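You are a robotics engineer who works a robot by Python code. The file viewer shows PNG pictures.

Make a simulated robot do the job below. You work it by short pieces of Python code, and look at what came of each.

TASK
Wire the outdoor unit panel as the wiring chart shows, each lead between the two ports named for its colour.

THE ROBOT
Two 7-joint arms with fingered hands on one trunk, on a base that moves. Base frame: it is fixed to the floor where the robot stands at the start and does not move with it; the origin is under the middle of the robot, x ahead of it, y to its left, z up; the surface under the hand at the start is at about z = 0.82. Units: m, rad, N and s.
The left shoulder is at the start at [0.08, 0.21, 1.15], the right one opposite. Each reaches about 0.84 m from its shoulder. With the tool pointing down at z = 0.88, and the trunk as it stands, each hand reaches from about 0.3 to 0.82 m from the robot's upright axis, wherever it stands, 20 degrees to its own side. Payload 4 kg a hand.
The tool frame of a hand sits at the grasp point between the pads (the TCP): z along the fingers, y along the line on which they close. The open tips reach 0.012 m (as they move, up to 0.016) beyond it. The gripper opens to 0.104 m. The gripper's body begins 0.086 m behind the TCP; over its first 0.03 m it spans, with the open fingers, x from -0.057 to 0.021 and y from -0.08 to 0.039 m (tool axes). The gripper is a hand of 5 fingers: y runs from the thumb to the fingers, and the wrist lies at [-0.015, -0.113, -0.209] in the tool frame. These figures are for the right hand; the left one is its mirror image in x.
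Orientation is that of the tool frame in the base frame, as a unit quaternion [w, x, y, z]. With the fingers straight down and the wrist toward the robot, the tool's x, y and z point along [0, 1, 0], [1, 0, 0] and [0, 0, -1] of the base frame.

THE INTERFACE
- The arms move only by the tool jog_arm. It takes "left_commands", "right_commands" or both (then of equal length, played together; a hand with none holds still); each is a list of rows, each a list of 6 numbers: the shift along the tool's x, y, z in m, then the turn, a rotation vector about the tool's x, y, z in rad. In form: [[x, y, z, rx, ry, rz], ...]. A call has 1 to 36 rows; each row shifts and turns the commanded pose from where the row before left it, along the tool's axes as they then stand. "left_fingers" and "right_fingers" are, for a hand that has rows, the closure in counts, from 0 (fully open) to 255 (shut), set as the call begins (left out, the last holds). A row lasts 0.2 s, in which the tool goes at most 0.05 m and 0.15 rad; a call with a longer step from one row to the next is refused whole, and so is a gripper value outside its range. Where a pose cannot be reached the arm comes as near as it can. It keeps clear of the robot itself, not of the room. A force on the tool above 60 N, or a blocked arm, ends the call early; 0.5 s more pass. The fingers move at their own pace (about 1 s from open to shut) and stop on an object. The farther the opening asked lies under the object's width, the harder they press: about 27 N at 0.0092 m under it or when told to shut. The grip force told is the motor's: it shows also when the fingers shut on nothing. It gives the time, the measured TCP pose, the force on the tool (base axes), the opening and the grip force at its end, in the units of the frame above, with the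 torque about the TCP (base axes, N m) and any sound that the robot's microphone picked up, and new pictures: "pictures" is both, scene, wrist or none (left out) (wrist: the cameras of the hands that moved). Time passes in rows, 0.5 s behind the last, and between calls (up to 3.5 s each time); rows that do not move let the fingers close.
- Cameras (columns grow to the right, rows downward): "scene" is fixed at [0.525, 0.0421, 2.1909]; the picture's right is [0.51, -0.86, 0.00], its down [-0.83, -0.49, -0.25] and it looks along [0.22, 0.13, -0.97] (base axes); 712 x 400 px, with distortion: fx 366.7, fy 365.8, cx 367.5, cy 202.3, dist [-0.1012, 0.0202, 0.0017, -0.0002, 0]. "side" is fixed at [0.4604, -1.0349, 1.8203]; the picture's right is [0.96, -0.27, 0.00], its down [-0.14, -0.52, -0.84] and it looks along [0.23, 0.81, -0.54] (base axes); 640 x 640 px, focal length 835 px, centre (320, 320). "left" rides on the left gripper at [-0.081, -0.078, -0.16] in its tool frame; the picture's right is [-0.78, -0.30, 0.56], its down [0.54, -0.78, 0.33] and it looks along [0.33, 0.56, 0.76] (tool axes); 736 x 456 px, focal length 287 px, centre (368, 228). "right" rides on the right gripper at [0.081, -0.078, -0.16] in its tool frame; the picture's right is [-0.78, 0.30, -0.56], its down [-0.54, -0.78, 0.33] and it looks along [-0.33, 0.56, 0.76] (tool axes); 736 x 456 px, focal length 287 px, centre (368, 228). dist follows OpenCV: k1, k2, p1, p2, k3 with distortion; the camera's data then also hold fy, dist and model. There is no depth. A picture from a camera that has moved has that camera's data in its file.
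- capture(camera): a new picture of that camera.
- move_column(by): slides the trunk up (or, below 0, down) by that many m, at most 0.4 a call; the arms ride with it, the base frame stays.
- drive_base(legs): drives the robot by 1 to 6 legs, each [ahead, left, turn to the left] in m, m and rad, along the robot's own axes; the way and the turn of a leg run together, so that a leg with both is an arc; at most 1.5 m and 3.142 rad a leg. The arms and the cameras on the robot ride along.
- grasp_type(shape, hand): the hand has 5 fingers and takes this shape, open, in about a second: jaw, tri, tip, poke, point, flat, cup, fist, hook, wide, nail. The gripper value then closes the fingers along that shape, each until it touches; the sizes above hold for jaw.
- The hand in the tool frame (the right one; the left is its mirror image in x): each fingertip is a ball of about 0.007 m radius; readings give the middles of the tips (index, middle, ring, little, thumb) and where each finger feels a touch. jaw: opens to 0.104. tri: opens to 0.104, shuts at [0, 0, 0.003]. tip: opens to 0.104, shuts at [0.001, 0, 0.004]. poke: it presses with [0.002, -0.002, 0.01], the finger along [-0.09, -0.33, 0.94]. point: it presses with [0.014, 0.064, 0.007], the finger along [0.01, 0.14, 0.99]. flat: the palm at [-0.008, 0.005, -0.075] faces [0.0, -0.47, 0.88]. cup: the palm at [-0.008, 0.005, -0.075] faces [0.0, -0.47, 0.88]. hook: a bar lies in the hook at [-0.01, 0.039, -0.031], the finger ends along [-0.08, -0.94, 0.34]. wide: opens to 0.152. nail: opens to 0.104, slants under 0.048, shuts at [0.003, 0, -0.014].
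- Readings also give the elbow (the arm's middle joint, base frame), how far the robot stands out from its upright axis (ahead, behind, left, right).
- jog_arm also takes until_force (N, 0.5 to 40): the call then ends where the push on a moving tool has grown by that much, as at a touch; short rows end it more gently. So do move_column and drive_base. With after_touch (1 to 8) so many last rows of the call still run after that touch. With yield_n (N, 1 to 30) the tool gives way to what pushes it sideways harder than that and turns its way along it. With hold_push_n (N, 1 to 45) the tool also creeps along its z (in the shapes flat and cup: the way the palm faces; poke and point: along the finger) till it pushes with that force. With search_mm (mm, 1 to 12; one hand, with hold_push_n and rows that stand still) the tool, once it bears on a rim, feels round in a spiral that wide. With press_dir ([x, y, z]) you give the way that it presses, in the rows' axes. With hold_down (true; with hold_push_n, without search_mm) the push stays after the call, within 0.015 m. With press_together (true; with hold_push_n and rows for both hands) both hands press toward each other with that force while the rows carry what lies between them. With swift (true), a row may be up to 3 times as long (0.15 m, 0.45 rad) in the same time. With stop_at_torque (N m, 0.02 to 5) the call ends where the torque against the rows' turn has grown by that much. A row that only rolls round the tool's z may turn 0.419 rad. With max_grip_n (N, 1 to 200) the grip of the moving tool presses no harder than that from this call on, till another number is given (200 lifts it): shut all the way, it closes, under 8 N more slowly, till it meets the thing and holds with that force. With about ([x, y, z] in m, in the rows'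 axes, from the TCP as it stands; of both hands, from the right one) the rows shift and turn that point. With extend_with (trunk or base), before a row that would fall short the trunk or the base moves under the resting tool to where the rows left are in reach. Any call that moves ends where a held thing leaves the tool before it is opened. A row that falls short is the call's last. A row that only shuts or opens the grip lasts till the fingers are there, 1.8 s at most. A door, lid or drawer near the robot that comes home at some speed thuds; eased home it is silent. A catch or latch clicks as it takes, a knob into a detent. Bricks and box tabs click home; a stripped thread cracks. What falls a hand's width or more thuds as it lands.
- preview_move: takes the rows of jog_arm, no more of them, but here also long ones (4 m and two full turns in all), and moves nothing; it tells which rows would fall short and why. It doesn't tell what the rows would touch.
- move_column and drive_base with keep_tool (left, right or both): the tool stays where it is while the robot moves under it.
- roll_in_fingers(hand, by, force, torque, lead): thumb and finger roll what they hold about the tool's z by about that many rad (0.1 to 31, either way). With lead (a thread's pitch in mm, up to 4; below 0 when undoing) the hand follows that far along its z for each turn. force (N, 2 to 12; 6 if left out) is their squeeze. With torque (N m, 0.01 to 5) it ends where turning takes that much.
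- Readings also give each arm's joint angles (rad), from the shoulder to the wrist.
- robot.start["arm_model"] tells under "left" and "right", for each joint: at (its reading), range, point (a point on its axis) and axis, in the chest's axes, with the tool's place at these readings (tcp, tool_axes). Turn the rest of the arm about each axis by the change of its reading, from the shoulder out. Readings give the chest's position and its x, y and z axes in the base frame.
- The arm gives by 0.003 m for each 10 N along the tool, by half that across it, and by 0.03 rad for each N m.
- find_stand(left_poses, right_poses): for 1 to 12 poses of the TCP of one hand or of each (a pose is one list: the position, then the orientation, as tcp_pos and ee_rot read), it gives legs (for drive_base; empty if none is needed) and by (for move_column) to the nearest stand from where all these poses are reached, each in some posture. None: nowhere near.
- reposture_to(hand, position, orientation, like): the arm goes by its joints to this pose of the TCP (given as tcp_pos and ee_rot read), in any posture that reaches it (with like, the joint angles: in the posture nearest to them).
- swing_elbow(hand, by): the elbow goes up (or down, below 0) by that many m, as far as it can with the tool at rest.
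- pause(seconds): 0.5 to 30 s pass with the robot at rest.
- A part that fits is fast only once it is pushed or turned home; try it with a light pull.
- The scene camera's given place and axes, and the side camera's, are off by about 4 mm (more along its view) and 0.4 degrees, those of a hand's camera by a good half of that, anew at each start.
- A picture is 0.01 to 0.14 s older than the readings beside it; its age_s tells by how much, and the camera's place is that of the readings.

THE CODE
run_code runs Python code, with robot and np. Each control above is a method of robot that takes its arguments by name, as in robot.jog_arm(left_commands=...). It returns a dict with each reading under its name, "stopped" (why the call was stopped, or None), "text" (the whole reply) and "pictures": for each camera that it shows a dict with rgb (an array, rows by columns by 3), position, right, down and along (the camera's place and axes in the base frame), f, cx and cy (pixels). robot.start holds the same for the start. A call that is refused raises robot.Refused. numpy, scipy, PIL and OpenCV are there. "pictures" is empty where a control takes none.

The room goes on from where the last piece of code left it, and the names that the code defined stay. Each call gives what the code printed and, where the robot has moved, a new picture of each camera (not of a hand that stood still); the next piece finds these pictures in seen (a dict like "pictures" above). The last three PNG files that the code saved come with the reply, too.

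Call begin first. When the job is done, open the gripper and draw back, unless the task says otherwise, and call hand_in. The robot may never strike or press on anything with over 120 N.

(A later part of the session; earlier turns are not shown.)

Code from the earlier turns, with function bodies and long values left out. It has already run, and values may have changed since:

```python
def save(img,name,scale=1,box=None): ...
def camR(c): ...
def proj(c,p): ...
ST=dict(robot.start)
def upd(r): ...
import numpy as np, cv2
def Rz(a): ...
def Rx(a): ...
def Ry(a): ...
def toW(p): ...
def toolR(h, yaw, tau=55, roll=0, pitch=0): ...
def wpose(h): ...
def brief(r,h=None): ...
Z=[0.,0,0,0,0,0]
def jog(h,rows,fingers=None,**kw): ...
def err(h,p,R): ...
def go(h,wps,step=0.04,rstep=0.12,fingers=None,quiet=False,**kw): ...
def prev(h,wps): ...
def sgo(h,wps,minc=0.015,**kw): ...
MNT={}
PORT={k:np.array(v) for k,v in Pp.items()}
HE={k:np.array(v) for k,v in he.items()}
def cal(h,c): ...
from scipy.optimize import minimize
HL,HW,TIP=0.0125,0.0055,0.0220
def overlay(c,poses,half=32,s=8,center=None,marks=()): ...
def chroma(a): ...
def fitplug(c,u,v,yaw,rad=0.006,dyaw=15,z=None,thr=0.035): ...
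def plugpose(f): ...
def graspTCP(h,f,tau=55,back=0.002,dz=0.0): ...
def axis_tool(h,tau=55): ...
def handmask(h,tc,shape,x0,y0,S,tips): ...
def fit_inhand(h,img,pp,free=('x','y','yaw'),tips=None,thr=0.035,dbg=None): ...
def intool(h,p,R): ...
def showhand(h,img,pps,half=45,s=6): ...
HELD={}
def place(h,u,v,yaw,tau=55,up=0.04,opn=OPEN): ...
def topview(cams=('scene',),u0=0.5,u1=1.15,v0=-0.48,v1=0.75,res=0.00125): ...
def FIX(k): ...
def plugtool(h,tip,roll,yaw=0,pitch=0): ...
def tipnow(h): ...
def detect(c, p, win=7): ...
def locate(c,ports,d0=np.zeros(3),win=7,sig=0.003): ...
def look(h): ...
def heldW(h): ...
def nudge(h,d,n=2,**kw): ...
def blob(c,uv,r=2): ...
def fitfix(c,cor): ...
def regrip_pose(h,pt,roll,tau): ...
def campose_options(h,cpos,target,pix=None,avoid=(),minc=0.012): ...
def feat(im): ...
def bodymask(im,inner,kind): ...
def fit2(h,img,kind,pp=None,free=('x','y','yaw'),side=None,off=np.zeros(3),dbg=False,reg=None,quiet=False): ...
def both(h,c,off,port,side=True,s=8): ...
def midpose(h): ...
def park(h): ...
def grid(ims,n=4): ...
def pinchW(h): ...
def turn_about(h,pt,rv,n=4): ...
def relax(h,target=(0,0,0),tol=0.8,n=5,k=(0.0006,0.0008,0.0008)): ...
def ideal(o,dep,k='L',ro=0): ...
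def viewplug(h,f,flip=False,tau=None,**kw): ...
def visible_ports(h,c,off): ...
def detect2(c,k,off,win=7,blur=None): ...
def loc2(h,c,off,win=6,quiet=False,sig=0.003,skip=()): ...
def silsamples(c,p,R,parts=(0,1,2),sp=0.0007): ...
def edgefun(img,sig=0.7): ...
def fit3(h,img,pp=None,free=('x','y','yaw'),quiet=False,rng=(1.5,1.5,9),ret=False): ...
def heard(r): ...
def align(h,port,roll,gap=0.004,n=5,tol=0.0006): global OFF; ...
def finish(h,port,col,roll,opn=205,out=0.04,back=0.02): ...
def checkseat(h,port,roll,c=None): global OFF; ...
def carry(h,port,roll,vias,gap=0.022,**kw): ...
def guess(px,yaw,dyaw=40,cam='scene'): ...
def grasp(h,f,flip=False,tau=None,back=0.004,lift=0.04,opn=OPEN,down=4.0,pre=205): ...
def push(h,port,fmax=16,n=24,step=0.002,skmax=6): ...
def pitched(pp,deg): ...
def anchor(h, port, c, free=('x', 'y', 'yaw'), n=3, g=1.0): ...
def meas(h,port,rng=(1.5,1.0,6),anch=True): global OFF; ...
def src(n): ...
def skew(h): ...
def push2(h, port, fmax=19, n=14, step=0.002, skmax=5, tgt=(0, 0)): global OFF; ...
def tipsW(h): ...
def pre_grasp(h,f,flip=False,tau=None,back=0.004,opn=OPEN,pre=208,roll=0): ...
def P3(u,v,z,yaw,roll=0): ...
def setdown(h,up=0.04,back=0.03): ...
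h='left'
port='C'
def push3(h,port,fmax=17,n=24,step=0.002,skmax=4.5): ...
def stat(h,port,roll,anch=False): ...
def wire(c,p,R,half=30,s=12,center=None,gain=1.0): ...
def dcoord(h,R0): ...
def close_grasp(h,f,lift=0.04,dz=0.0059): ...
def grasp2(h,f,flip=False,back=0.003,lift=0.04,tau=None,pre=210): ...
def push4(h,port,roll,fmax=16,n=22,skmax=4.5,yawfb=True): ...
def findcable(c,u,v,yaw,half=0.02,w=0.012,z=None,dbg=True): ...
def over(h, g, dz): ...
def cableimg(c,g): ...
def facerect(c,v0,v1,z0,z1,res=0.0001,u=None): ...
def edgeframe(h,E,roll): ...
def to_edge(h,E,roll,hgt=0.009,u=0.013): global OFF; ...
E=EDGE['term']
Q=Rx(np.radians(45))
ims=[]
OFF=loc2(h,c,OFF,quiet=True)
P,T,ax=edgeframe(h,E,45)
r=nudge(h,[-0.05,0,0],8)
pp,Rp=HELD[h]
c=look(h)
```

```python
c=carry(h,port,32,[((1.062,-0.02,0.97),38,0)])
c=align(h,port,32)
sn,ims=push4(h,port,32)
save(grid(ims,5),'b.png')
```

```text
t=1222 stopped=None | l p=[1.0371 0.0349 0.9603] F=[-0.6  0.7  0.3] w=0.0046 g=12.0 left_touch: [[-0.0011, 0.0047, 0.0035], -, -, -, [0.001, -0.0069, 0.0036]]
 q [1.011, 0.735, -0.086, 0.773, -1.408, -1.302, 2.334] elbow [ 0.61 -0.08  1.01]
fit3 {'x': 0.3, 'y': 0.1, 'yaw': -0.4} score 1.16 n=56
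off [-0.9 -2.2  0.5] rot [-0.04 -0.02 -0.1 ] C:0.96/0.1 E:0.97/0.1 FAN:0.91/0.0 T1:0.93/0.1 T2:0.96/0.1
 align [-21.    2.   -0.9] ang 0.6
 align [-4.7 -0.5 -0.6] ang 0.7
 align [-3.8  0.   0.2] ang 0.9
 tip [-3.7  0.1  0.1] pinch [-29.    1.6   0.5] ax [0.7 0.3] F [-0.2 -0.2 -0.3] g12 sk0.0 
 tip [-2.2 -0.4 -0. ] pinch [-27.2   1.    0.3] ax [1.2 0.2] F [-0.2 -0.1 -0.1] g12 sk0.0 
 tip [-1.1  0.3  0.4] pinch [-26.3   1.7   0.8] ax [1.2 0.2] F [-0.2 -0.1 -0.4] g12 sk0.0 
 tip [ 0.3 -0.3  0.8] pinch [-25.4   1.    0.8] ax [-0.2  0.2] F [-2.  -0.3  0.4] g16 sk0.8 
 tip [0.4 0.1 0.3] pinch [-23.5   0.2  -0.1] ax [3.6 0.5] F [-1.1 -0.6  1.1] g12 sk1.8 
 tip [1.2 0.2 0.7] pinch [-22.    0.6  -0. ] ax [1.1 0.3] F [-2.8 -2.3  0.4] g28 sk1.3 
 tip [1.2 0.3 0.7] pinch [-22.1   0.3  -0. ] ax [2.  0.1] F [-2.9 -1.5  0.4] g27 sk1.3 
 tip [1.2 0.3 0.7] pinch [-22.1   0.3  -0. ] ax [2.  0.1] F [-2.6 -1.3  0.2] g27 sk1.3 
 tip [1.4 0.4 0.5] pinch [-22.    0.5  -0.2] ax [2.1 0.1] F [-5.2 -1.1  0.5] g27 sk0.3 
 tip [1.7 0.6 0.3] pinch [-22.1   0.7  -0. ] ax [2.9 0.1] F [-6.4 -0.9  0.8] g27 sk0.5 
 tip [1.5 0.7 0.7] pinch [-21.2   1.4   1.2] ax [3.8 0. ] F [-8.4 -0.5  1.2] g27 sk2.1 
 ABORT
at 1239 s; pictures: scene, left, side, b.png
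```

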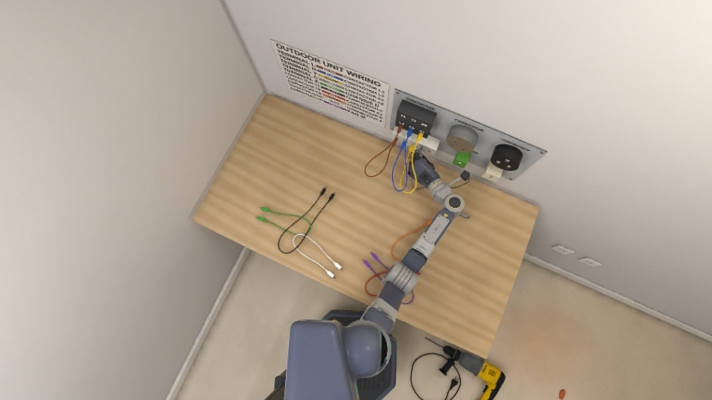

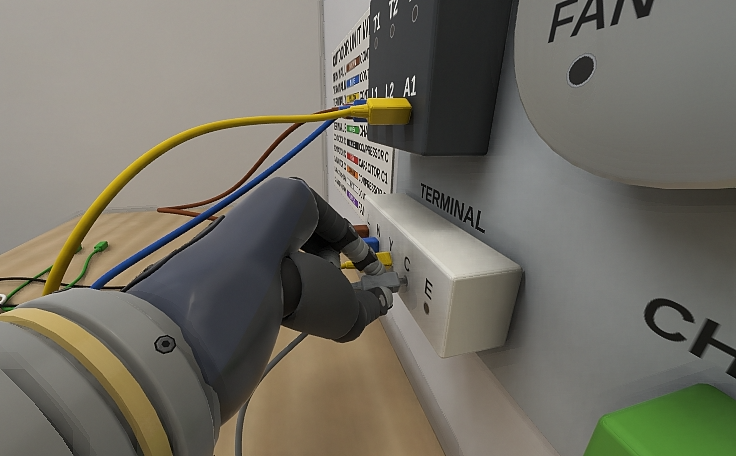

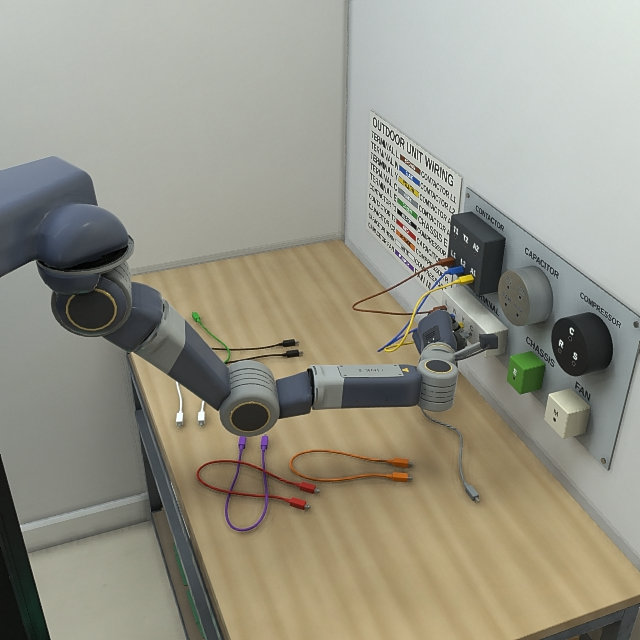

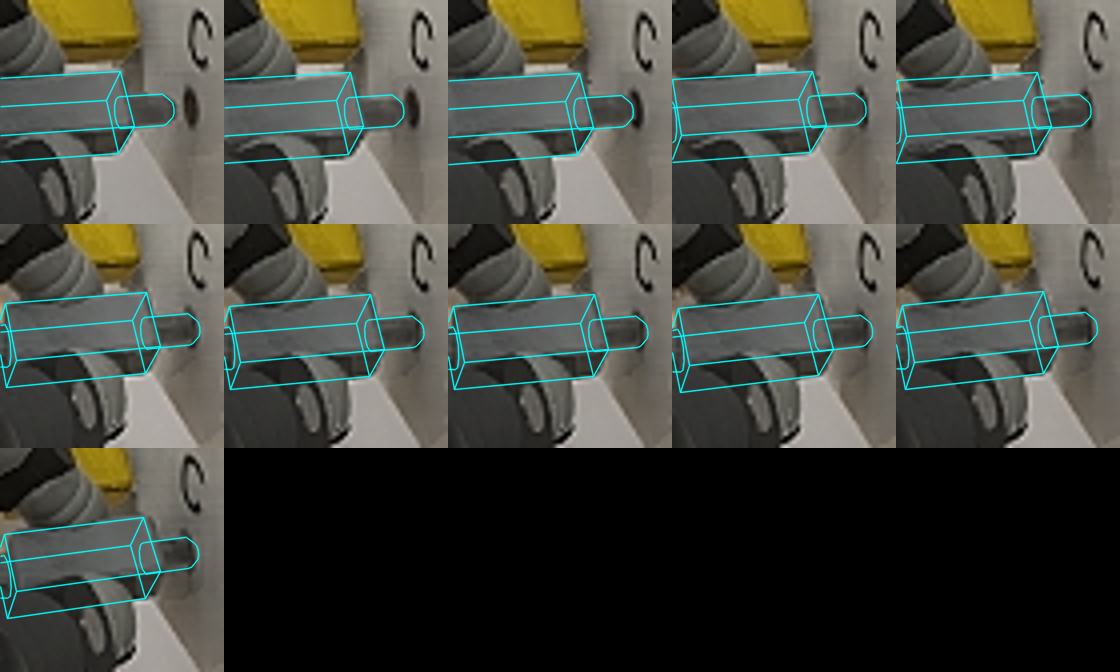

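```python
c,F,t=stat(h,port,32)
print(err(h,wpose(h)[0],toolR(h,0,45,32))[1])
save(wire(c,*ideal(OFF,0.0016,port,32),half=34,s=10,gain=1.7,center=PORT[port]+OFF-[0.014,0,0]),'b.png')
```

```text
tip [1.5 0.8 0.7] ax [4.4 0. ] idx [-20.6  10.6   0.6] thb [-21.8  -7.8   1.8] F [-8.5 -0.5  1.1] g26 
[ 0.3072  2.5726 -3.7042]
at 1239 s; pictures: scene, side, b.png
```

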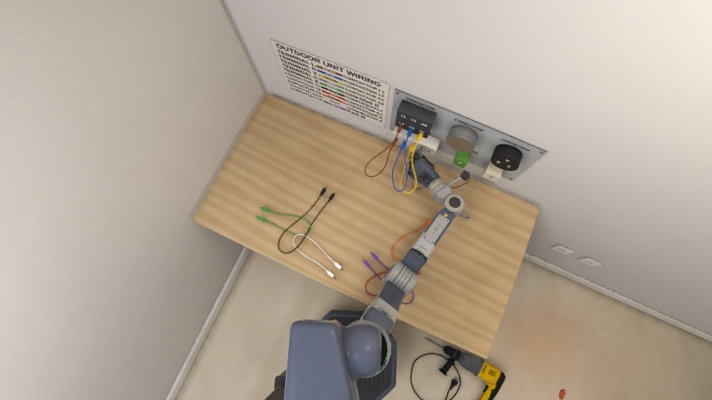

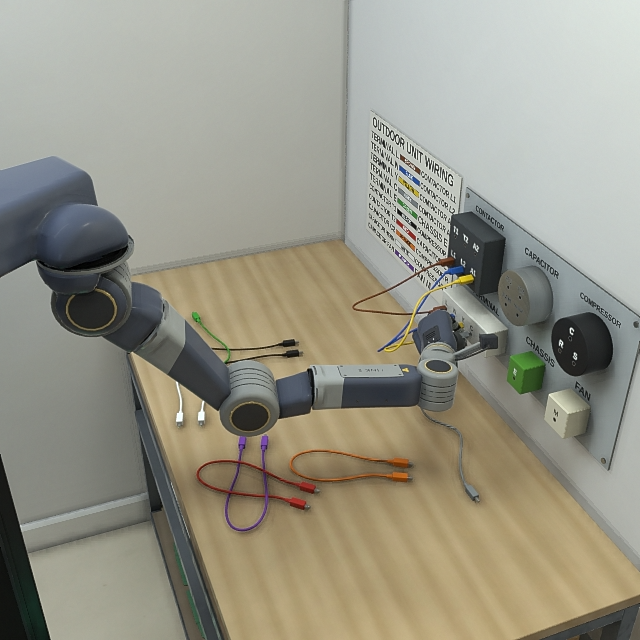

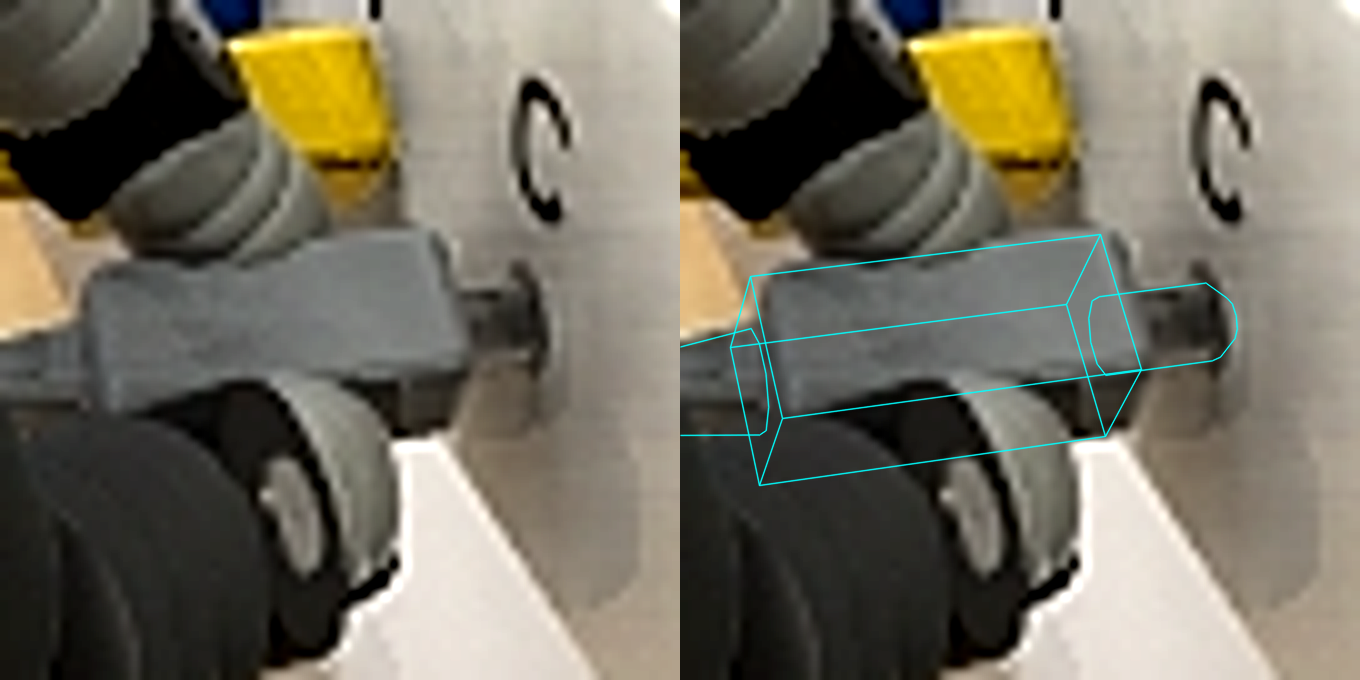

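```python
sn,ims=push2(h,port,fmax=19,tgt=(0.0002,0.0004))
save(grid(ims,5),'b.png')
```

```text
pinch [-21.2   0.6   1.8] F [-9.  -0.8  0.5] g26 sk0.0 
 pinch [-21.    0.3   1.5] F [-11.5  -0.2   0.6] g27 sk1.2 
 pinch [-20.4   0.4   1.2] F [-14.7  -0.6   0.9] g27 sk1.2 
 pinch [-19.3   1.6   1.2] F [-14.9  -0.2   2.9] g27 sk3.7 
 pinch [-18.3   1.8   1.4] F [-16.3  -0.8   4.3] g27 sk4.9 
 pinch [-18.1   1.6   1.7] F [-16.9   0.6   4.1] g27 sk6.0 
 ABORT
at 1246 s; pictures: scene, left, side, b.png
```

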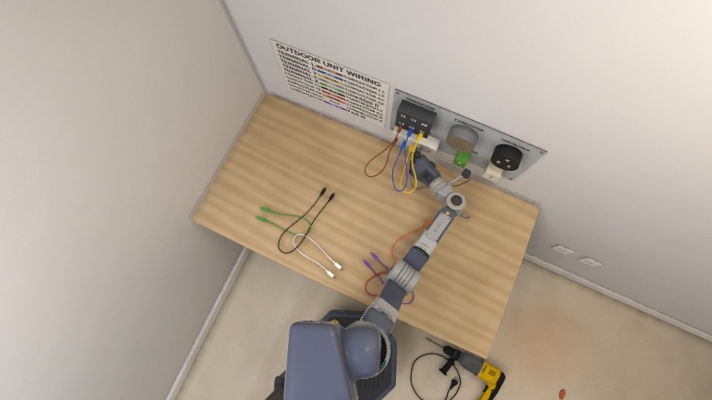

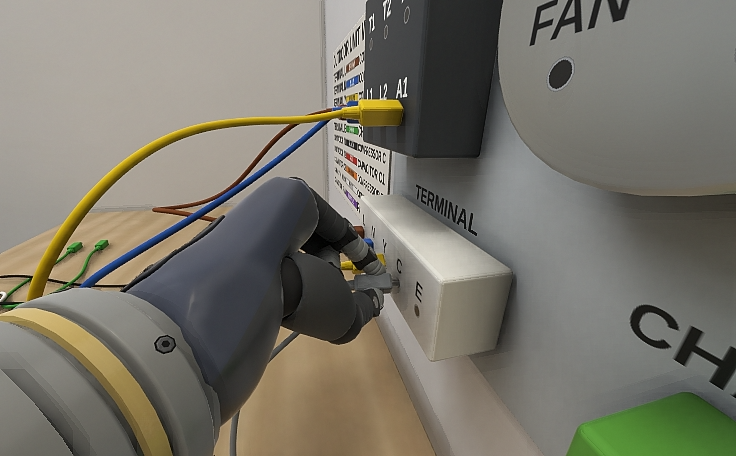

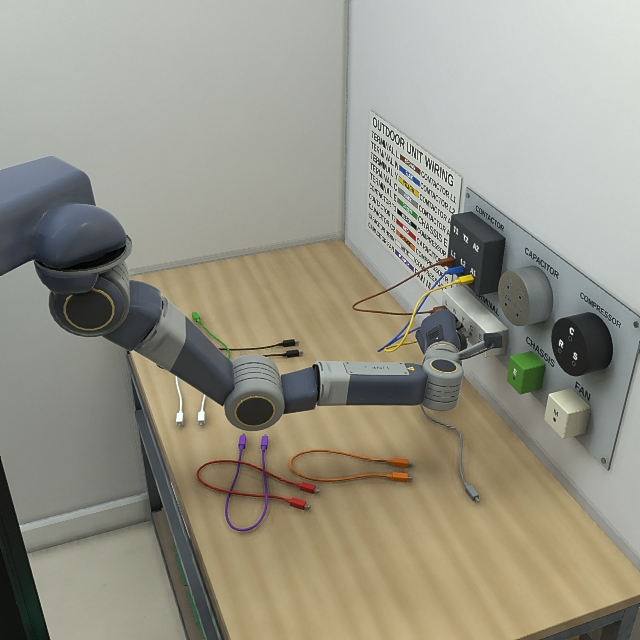

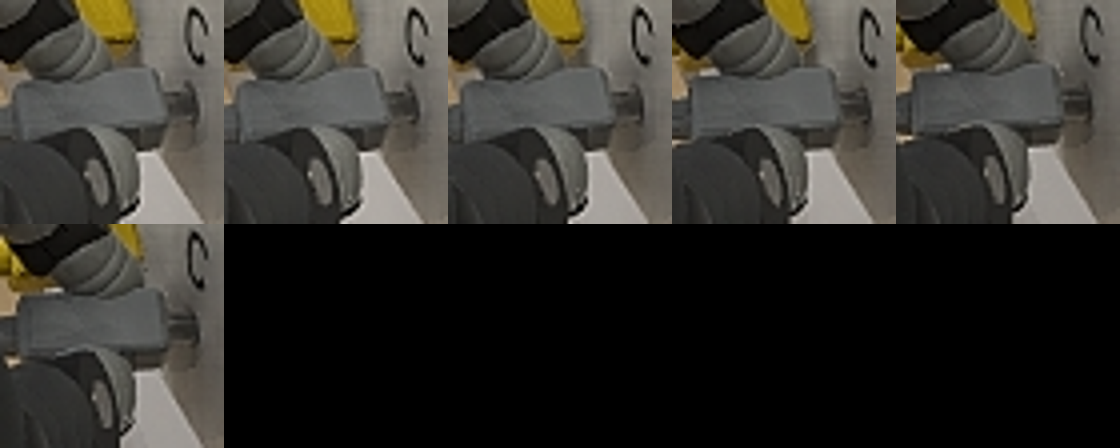

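```python
jog(h,[Z]*2,fingers=255,max_grip_n=16)
Q=Rx(np.radians(32))
c,F,t=stat(h,port,32)
for i in range(8):
    Fq=F@Q
    if Fq[0]>-4 and np.hypot(Fq[1],Fq[2])<0.7: break
    nudge(h,Q@np.r_[np.clip(0.0005*(Fq[0]+3),-0.003,0.001),np.clip(Fq[1:]*0.0006,-0.0015,0.0015)])
    c,F,t=stat(h,port,32)
save(wire(c,*ideal(OFF,0.0026,port,32),half=34,s=10,gain=1.7,center=PORT[port]+OFF-[0.014,0,0]),'b.png')
```

```text
tip [2.2 2.5 1.9] ax [11.9 -0. ] idx [-13.4  12.    1.9] thb [-20.9  -7.3  -1.1] F [-17.    1.8   2.9] g16 
 tip [1.3 6.2 2.6] ax [18.3  0.1] idx [-14.   12.1   2.5] thb [-20.2  -7.7  -0.4] F [-11.1   2.3   1.4] g16 
 tip [1.4 6.4 2.5] ax [18.2  0.2] idx [-14.8  12.3   2.5] thb [-20.4  -7.6   0.3] F [-7.6  1.8  1.4] g17 
 tip [1.3 6.  2.9] ax [17.   0.1] idx [-15.9  11.7   3. ] thb [-21.1  -8.4  -0.1] F [-4.6  0.8  0.6] g16 
 tip [1.9 5.6 2.7] ax [14.  0.] idx [-14.3  12.6   3.5] thb [-21.5  -7.    0.4] F [-3.9 -0.4  0.1] g16
at 1252 s; pictures: scene, right, side, b.png
```

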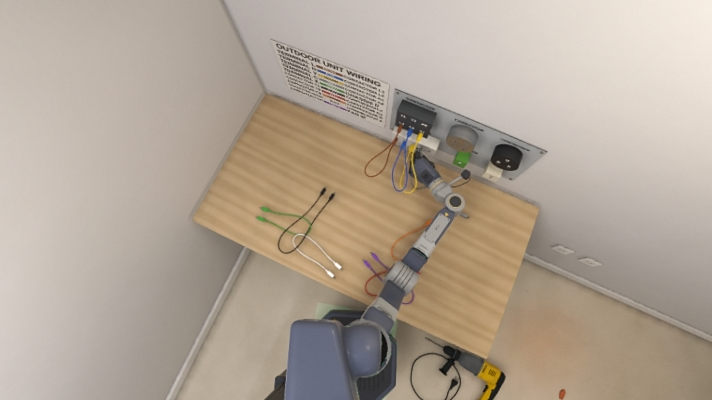

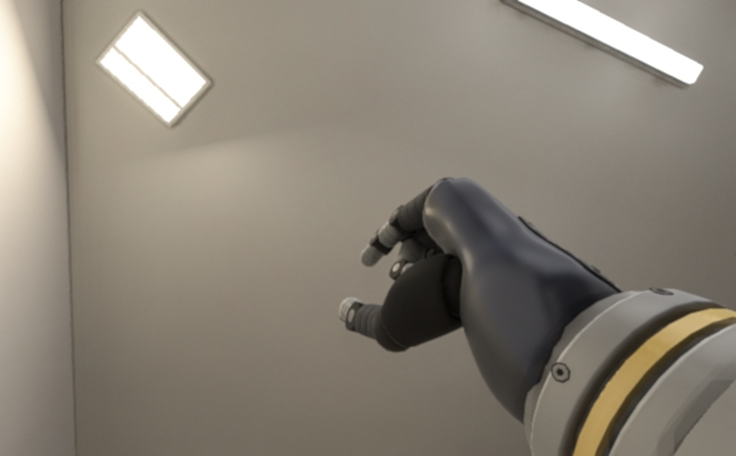

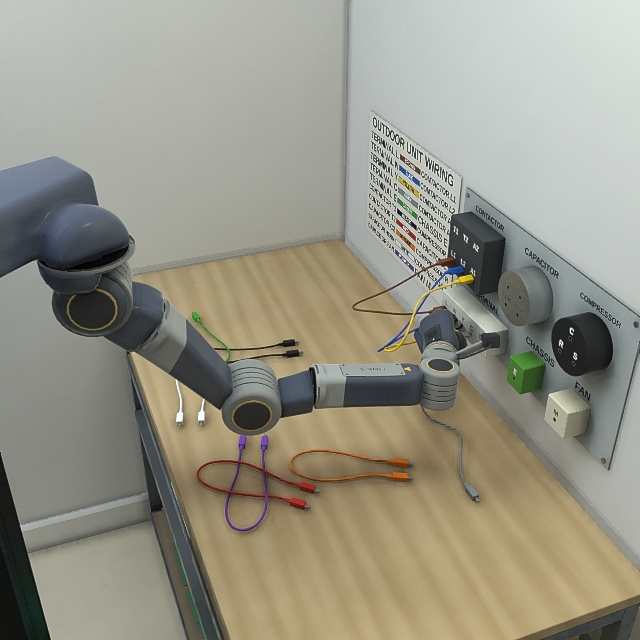

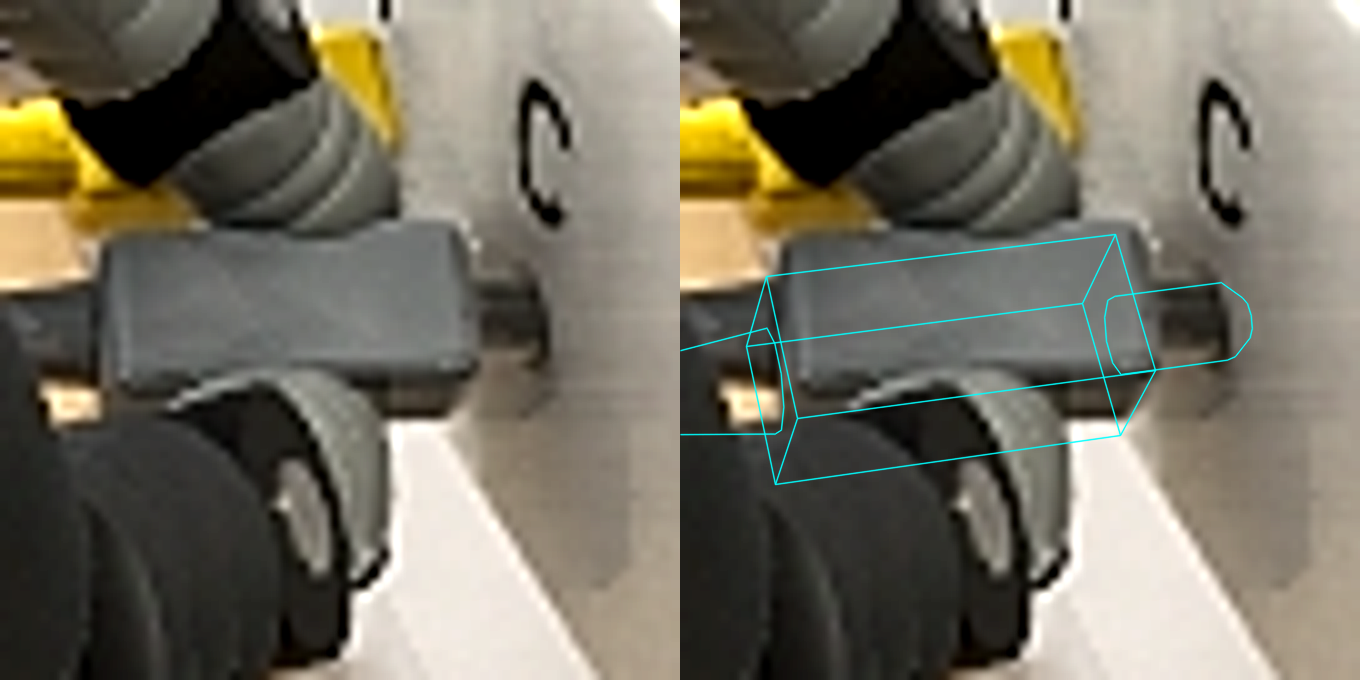

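```python
nudge(h,Q@[0,-0.001,0])
jog(h,[Z]*2,fingers=255,max_grip_n=6)
r=relax(h,(-2.0,0,0),tol=0.7,n=4,k=(0.0005,0.0005,0.0005)); brief(r,h)
c0=look(h)
r=jog(h,[Z]*3,fingers=218); brief(r,h); c1=look(h)
r=jog(h,[Z]*3,fingers=208); brief(r,h); c=look(h); OFF=loc2(h,c,OFF,skip=('C',)); HELD.pop(h,None)
save(np.vstack([wire(k,*ideal(OFF,0.0032,port,32),half=34,s=7,gain=1.7,center=PORT[port]+OFF-[0.014,0,0]) for k in (c0,c)]),'b.png')
```

```text
t=1257 stopped=None | l p=[1.0663 0.0312 0.9636] F=[-2.6 -0.1  0. ] w=0.0036 g=5.8 left_touch: [[-0.0002, 0.0045, 0.005], -, -, -, [0.0045, -0.0065, 0.0031]]
t=1259 stopped=None | l p=[1.0682 0.0312 0.9637] F=[-0.3  0.3  0.1] w=0.0154 g=0.1 
t=1260 stopped=None | l p=[1.0683 0.0312 0.9637] F=[0.1 0.1 0. ] w=0.0178 g=0.0 
off [ 0.1 -1.1  0.7] rot [-0.02 -0.09 -0.1 ] E:0.91/0.1 FAN:0.91/0.0 T1:0.90/0.0 T2:0.94/0.0
at 1261 s; pictures: scene, left, side, b.png
```

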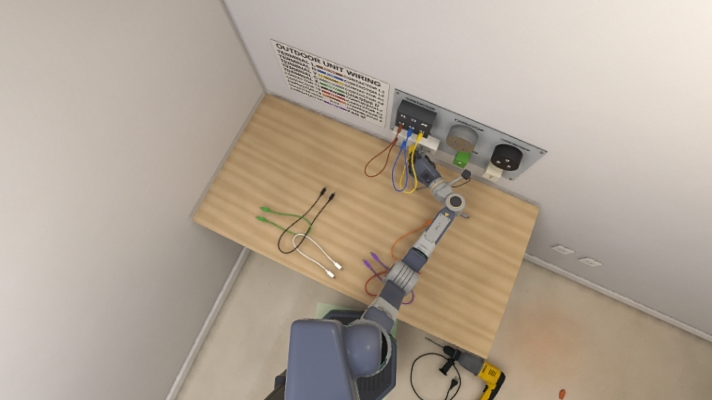

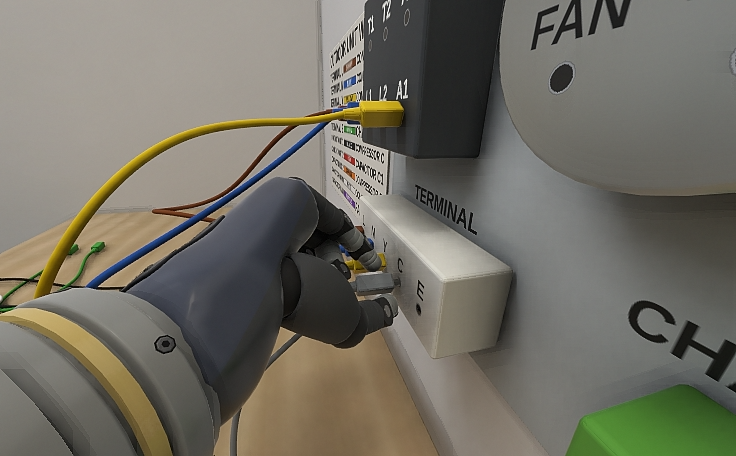

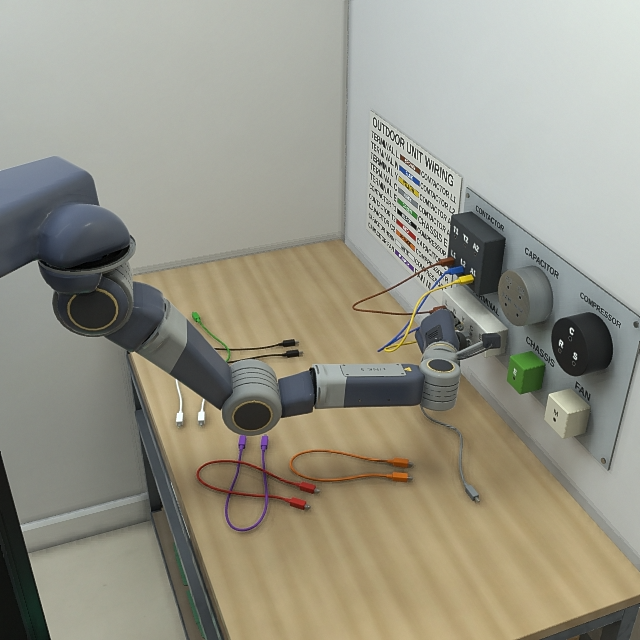

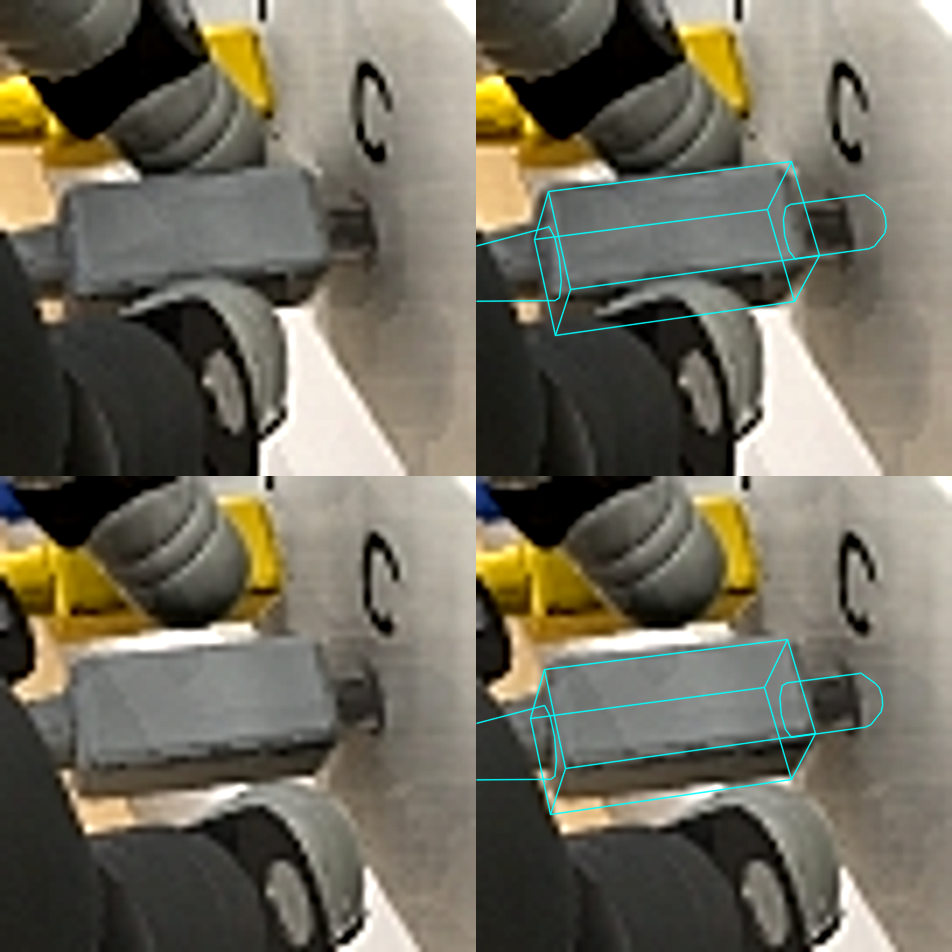

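```python
lib='''
def shift(c,off):
    d=dict(c); d['position']=c['position']-off; return d
def occl(h,c):
    # finger spheres (world), for masking
    p,R=wpose(h); tips=np.array(ST[h+'_fingertips']); th=tips[4]; ix=tips[0]; sx=1 if h=='right' else -1
    S=[(th+(np.array([0,-0.035,-0.05])-th)*t,0.0108+0.014*t) for t in np.linspace(0,1,12)]+[(np.array([0,-0.04,-0.09]),0.034)]
    S+=[(ix+(np.array([0.004*sx,0.035,-0.05])-ix)*t,0.008+0.005*t) for t in np.linspace(0,1,8)]
    return [(R@a+p,r) for a,r in S]
def view(h,skip=()):
    global OFF
    c=look(h); OFF=loc2(h,c,OFF,quiet=True,skip=skip,win=4); d=shift(c,OFF); d['occ']=[(a-OFF,r) for a,r in occl(h,c)]; d['tips']=tipsW(h)[[0,4]]-OFF; return d
def plugedges(c,p,R):
    # samples on visible body edges and on the boot's outline (plug frame)
    cam=R.T@(c['position']-p); a=HW-0.0003; S=[];D=[];Wt=[]
    vis=lambda k,s:cam[k]*s>(HL if k==0 else a)
    ext=np.array([HL-0.0002,a,a])
    for k in range(3):
        i,j=[x for x in range(3) if x!=k]
        for si in(-1,1):
            for sj in(-1,1):
                nv=int(vis(i,si))+int(vis(j,sj))
                if nv==0: continue
                n=30 if k==0 else 10
                for t in np.linspace(-0.85,0.85,n):
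                    q=np.zeros(3); q[k]=t*ext[k]; q[i]=si*ext[i]; q[j]=sj*ext[j]
                    if k!=0 and q[0]<0 and nv==1: continue
                    S.append(q); D.append(np.eye(3)[k]); Wt.append((1.0 if nv==1 else 0.6)*(1 if k==0 else 0.8))
    nn=np.cross([1,0,0],cam); nn/=np.linalg.norm(nn)
    for s in(-1,1):
        for t in np.linspace(0.2,0.9,9): S.append(np.array([-HL-0.011*t,0,0])+s*nn*(0.0036-0.0014*t)); D.append(np.array([-0.011,0,0])-s*nn*0.0014); Wt.append(0.8)
    S=np.array(S); D=np.array(D); D/=np.linalg.norm(D,axis=1)[:,None]; Wt=np.array(Wt); X=S@R.T+p; uv=proj(c,X); keep=np.ones(len(S),bool)
    for a_,r in c.get('occ',[]):
        z=np.dot(a_-c['position'],c['along']); keep&=np.linalg.norm(uv-proj(c,a_),axis=1)>r*c['f']/z
    return S[keep],D[keep],Wt[keep]
def portpose(port,dep,yaw,pitch,roll,dy=0,dz=0):
    R=Rz(np.radians(yaw))@Ry(np.radians(pitch))@Rx(np.radians(roll)); return PORT[port]+[0,dy,dz]+R@[dep-TIP,0,0],R
def fitport(cs,port,dep,roll,yaw=0,pitch=0,rng=8,drng=0.002,quiet=False,rollfree=True):
    p0,R0=portpose(port,dep,yaw,pitch,roll); T=[]
    for c in cs: T.append((c,edgefun(c['rgb']),camR(c))+plugedges(c,p0,R0))
    ry=PORT[port]-cs[0]['position']; ry[0]=0; ry/=np.linalg.norm(ry); nn=np.array([0,-ry[2],ry[1]]); nn*=np.sign(nn[2]) or 1
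    def P(x):
        off=(x[1]*nn+x[2]*ry); lat=(x[4]*nn)/1000
        return (dep+x[0]/1000,yaw-off[1],pitch+off[2],roll+3*x[3],lat[1],lat[2])
    def cost(x):
        p,R=portpose(port,*P(x)); tot=0
        for c,ef,Rc,S,D,Wt in T:
            pr=lambda X:(lambda q:q[:,:2]/q[:,2:]*c['f']+[c['cx'],c['cy']])((X-c['position'])@Rc.T)
            X=S@R.T+p; a=pr(X); d=pr(X+0.001*D@R.T)-a; d/=np.linalg.norm(d,axis=1)[:,None]
            tot-=(ef(a,np.stack([-d[:,1],d[:,0]],1))*Wt).sum()
        return tot+0.01*x[1]**2+(0.01 if len(cs)>1 else 2)*x[2]**2+(0.1 if rollfree else 5)*x[3]**2+6*x[4]**2+0.05*x[0]**2
    G=[np.array([a,b,cc,r,0]) for a in np.linspace(-drng,drng,7)*1000 for b in np.arange(-rng,rng+0.1,1.0) for cc in ((-6,-3,0,3,6) if len(cs)>1 else (0,)) for r in (0,)]
    G.sort(key=cost); best=None
    for x in G[:3]:
        s=minimize(cost,x,method='Nelder-Mead',options=dict(initial_simplex=np.vstack([x,x+np.diag([0.5,0.8,0.8,1,0.3])]),xatol=0.03,fatol=0.02))
        if best is None or s.fun<best.fun: best=s
    o=P(best.x)
    if not quiet: print('fitport dep %.1f yaw %.1f pitch %.1f roll %.1f lat %.1f,%.1f'%(o[0]*1000,o[1],o[2],o[3],o[4]*1000,o[5]*1000),'rear n %.1f r %.1f'%tuple(best.x[1:3]),'score %.0f'%-best.fun)
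    return o
'''
open('lib33.py','w').write(lib); exec(lib)
v1=view(h,('C',))
o=fitport([v1],port,0.0035,36)
p,R=wpose(h); up=Q@[0,0,1]
go(h,[(p+up*0.015-[0.005,0,0],None),(p+up*0.03-[0.02,0,0],None)],step=0.005,quiet=True,until_force=3)
p2,R2=regrip_pose(h,PORT[port]+[-0.062,-0.012,0.03],0,45)
sgo(h,[(p2,R2)],step=0.008,rstep=0.05,until_force=5)
v2=view(h,('C',))
o=fitport([v2],port,0.0035,36)
o=fitport([v1,v2],port,0.0035,36)
save(np.vstack([wire(k,*portpose(port,*o),half=34,s=7,gain=1.5,center=PORT[port]-[0.014,0,0]) for k in (v1,v2)]),'b.png')
```

```text
fitport dep 2.6 yaw -3.6 pitch 5.6 roll 31.0 lat 0.1,0.1 rear n 6.6 r -0.1 score 35
t=1267 stopped=None | l p=[1.0229 0.0233 0.9881] F=[0.9 0.8 0.3] w=0.0178 g=0.0 
fitport dep 3.3 yaw -4.9 pitch 2.1 roll 41.4 lat 0.2,0.1 rear n 5.3 r 0.1 score 81
fitport dep 1.9 yaw -1.8 pitch 7.0 roll 40.5 lat 0.2,0.4 rear n 6.8 r -2.4 score 115
at 1267 s; pictures: scene, left, side, b.png
```

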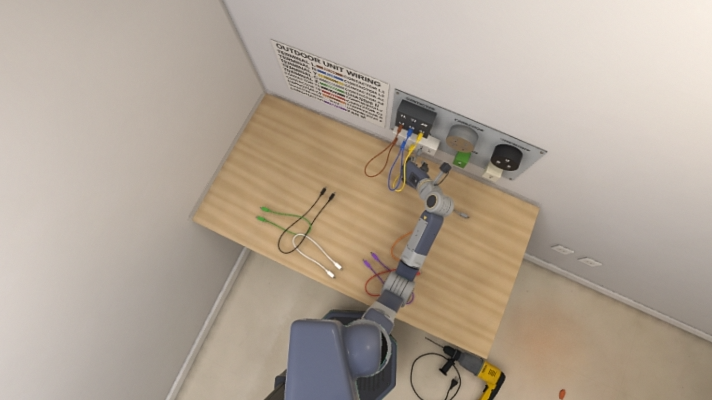

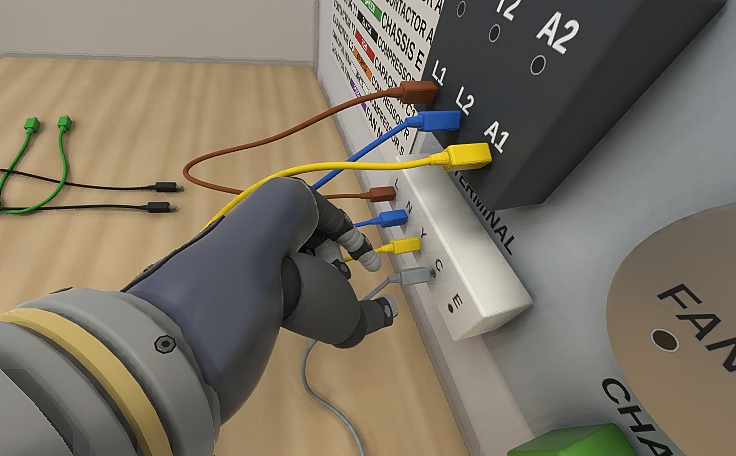

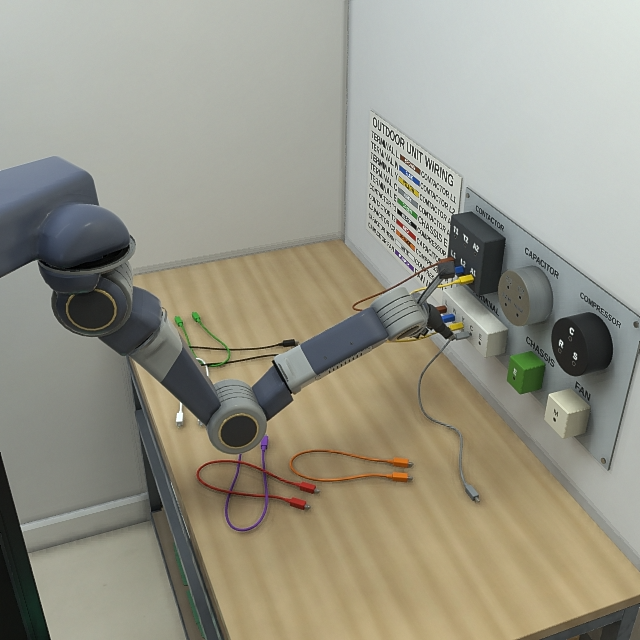

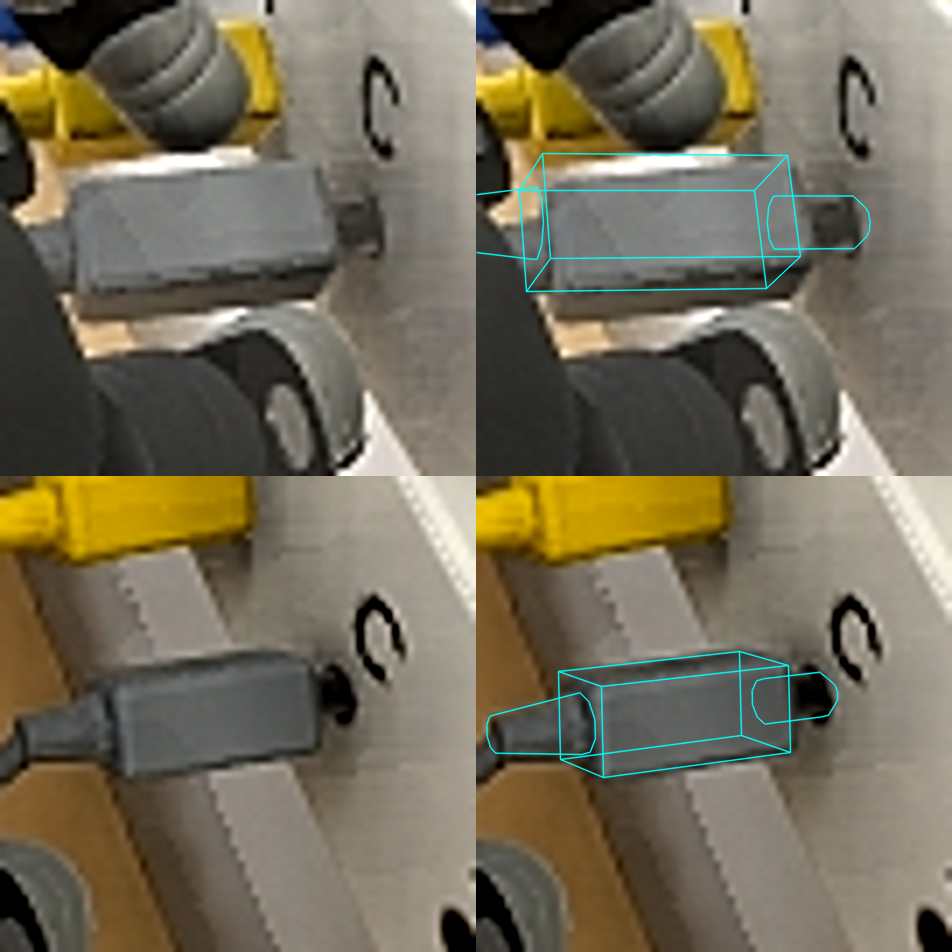

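```python
lib='''
RAYB={'left':0.0023,'right':0.0}
def toolcam(h,img):
    t=np.array([0.0806 if h=='right' else -0.0806,-0.078,-0.16]); R=MNT[h][1].T
    c=cal(h,dict(position=t,right=R[0],down=R[1],along=R[2],f=287.4,cx=368.,cy=228.,rgb=img)); c=dict(c)
    d=np.array([0,0,0.008])-c['position']; c['position']=c['position']-RAYB[h]*d/np.linalg.norm(d); return c
'''
print(HE)
open('lib33.py','a').write(lib); exec(lib)
o1=fitport([v1],port,0.0038,38,yaw=-1.2,pitch=1.8,rng=1)
o=fitport([v1,v2],port,0.0036,40,yaw=-6,pitch=-1,rng=1)
save(np.vstack([wire(k,*portpose(port,*o),half=34,s=7,gain=1.5,center=PORT[port]-[0.014,0,0]) for k in (v1,v2)]),'b.png')
# the seated neighbours as a check of the method
for k,ro in (('Y',38),('N',45),('A1',30)):
    print(k,end=' '); fitport([v2],k,0.0085,ro,rng=4)
```

```text
{'left': array([-0.0007,  0.001 , -0.0038,  0.0008,  0.0022,  0.0051]), 'right': array([-0.0009, -0.0009, -0.0057,  0.0011, -0.0013,  0.0021])}
fitport dep 3.5 yaw -1.4 pitch 2.2 roll 35.6 lat 0.0,0.0 rear n 0.4 r -0.0 score 36
fitport dep 3.7 yaw -6.0 pitch -0.6 roll 41.4 lat 0.2,0.2 rear n 0.3 r -0.3 score 113
Y fitport dep 8.3 yaw -0.8 pitch 0.4 roll 39.7 lat 0.2,0.1 rear n 0.9 r 0.0 score 164
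N fitport dep 8.2 yaw -0.3 pitch 0.3 roll 78.8 lat 0.1,0.0 rear n 0.4 r -0.0 score 138
A1 fitport dep 9.1 yaw 0.4 pitch -0.2 roll 24.5 lat -0.0,-0.0 rear n -0.4 r -0.2 score 158
at 1267 s; pictures: b.png
```

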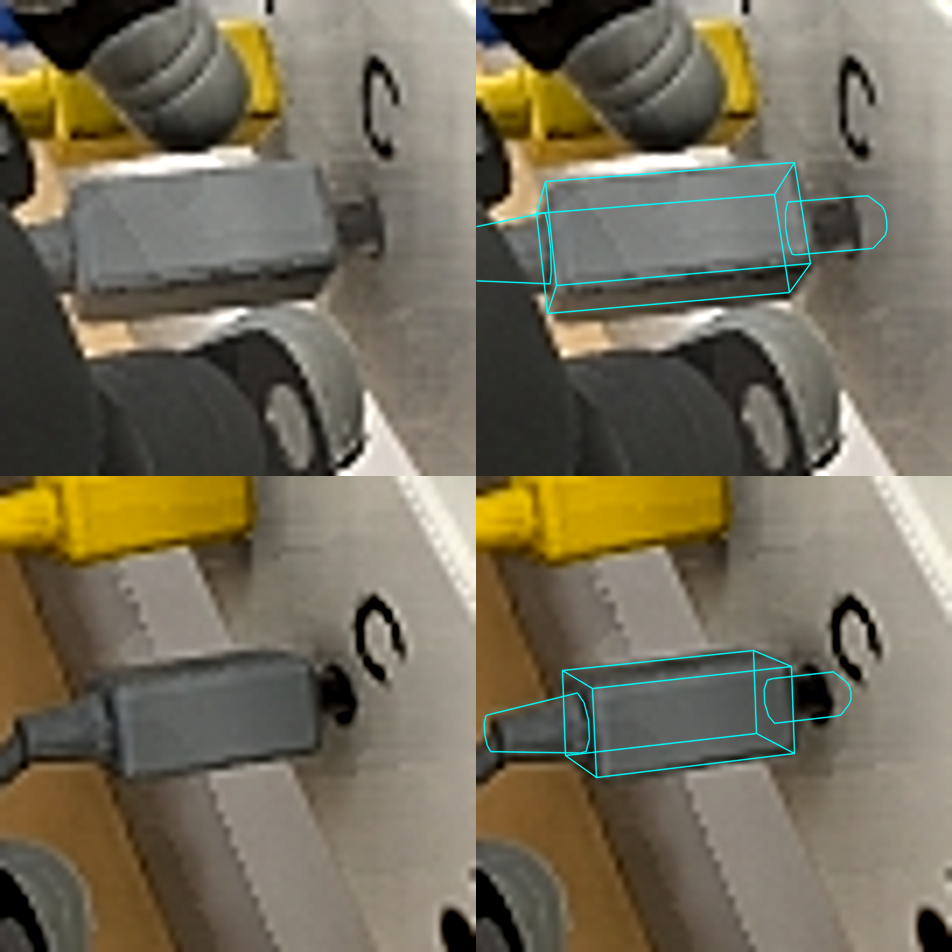

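```python
lib='''
PC=np.array([0,-0.0008,0.0034])
def regrip(h,port,o,tau=40,back=0.003,direct=False,opn=208):
    global OFF
    pp,Rp=portpose(port,*o); R=Rp@toolR(h,0,tau,0); pt=pp-Rp[:,0]*back
    tgt=lambda d:(pt+OFF+Rp@np.array(d)-R@PC,R)
    if not direct:
        t=prev(h,[tgt([-0.015,0,0.025]),tgt([0.015,0,0])])['text']
        if not t.startswith('every'): raise Exception(t.split(chr(10))[0])
        go(h,[tgt([-0.015,0,0.025])],step=0.008,rstep=0.06,quiet=True,fingers=opn); view(h,(port,))
    r=go(h,[tgt([0,0,0])],step=0.004,rstep=0.03,quiet=True,until_force=3,fingers=opn)
    for it in range(4):
        v=view(h,(port,)); p,Rt=wpose(h); e=(pt-(p+Rt@PC-OFF)); print(' pinch err',(e@Rp*1000).round(1))
        if np.linalg.norm((e@Rp)[1:])<0.0006 and abs(e[0])<0.0015: break
        nudge(h,e*0.9)
    return v
'''
open('lib34.py','w').write(lib); exec(lib)
v=regrip(h,port,o)
print((OFF*1000).round(1),ST['left_joint angles'])
a=wire(v,*portpose(port,*o),half=34,s=7,gain=1.5,center=PORT[port]-[0.014,0,0])
r=jog(h,[Z]*6,fingers=255,max_grip_n=6); brief(r,h)
r=jog(h,[Z]*4,fingers=255,max_grip_n=200); brief(r,h)
v=view(h,(port,)); o2=fitport([v],port,o[0],o[3],o[1],o[2],rng=2)
print(((v['tips']-portpose(port,*o2)[0])@portpose(port,*o2)[1]*1000).round(1))
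save(np.vstack([a,wire(v,*portpose(port,*o2),half=34,s=7,gain=1.5,center=PORT[port]-[0.014,0,0])]),'b.png')
```

```text
pinch err [0.4 0.1 0. ]
[-1.8 -3.3  0.5] [1.107, 0.623, -0.136, 0.857, -1.574, -0.993, 2.316]
t=1275 stopped=None | l p=[1.0612 0.0323 0.9595] F=[ 0.4  0.6 -0.1] w=0.0095 g=6.1 left_touch: [[-0.0017, 0.0057, 0.0037], -, -, -, [0.0, -0.006, 0.0031]]
t=1276 stopped=None | l p=[1.0614 0.0329 0.9617] F=[0.7 0.4 0.7] w=0.0057 g=27.6 left_touch: [[-0.0012, 0.0057, 0.0044], -, -, -, [-0.0001, -0.0066, 0.0027]]
fitport dep 3.7 yaw -6.8 pitch 1.3 roll 39.3 lat 0.0,0.1 rear n 2.0 r -0.0 score 19
[[-2.5 10.3  0. ]
 [-3.3 -9.1 -0.2]]
at 1277 s; pictures: scene, left, side, b.png
```

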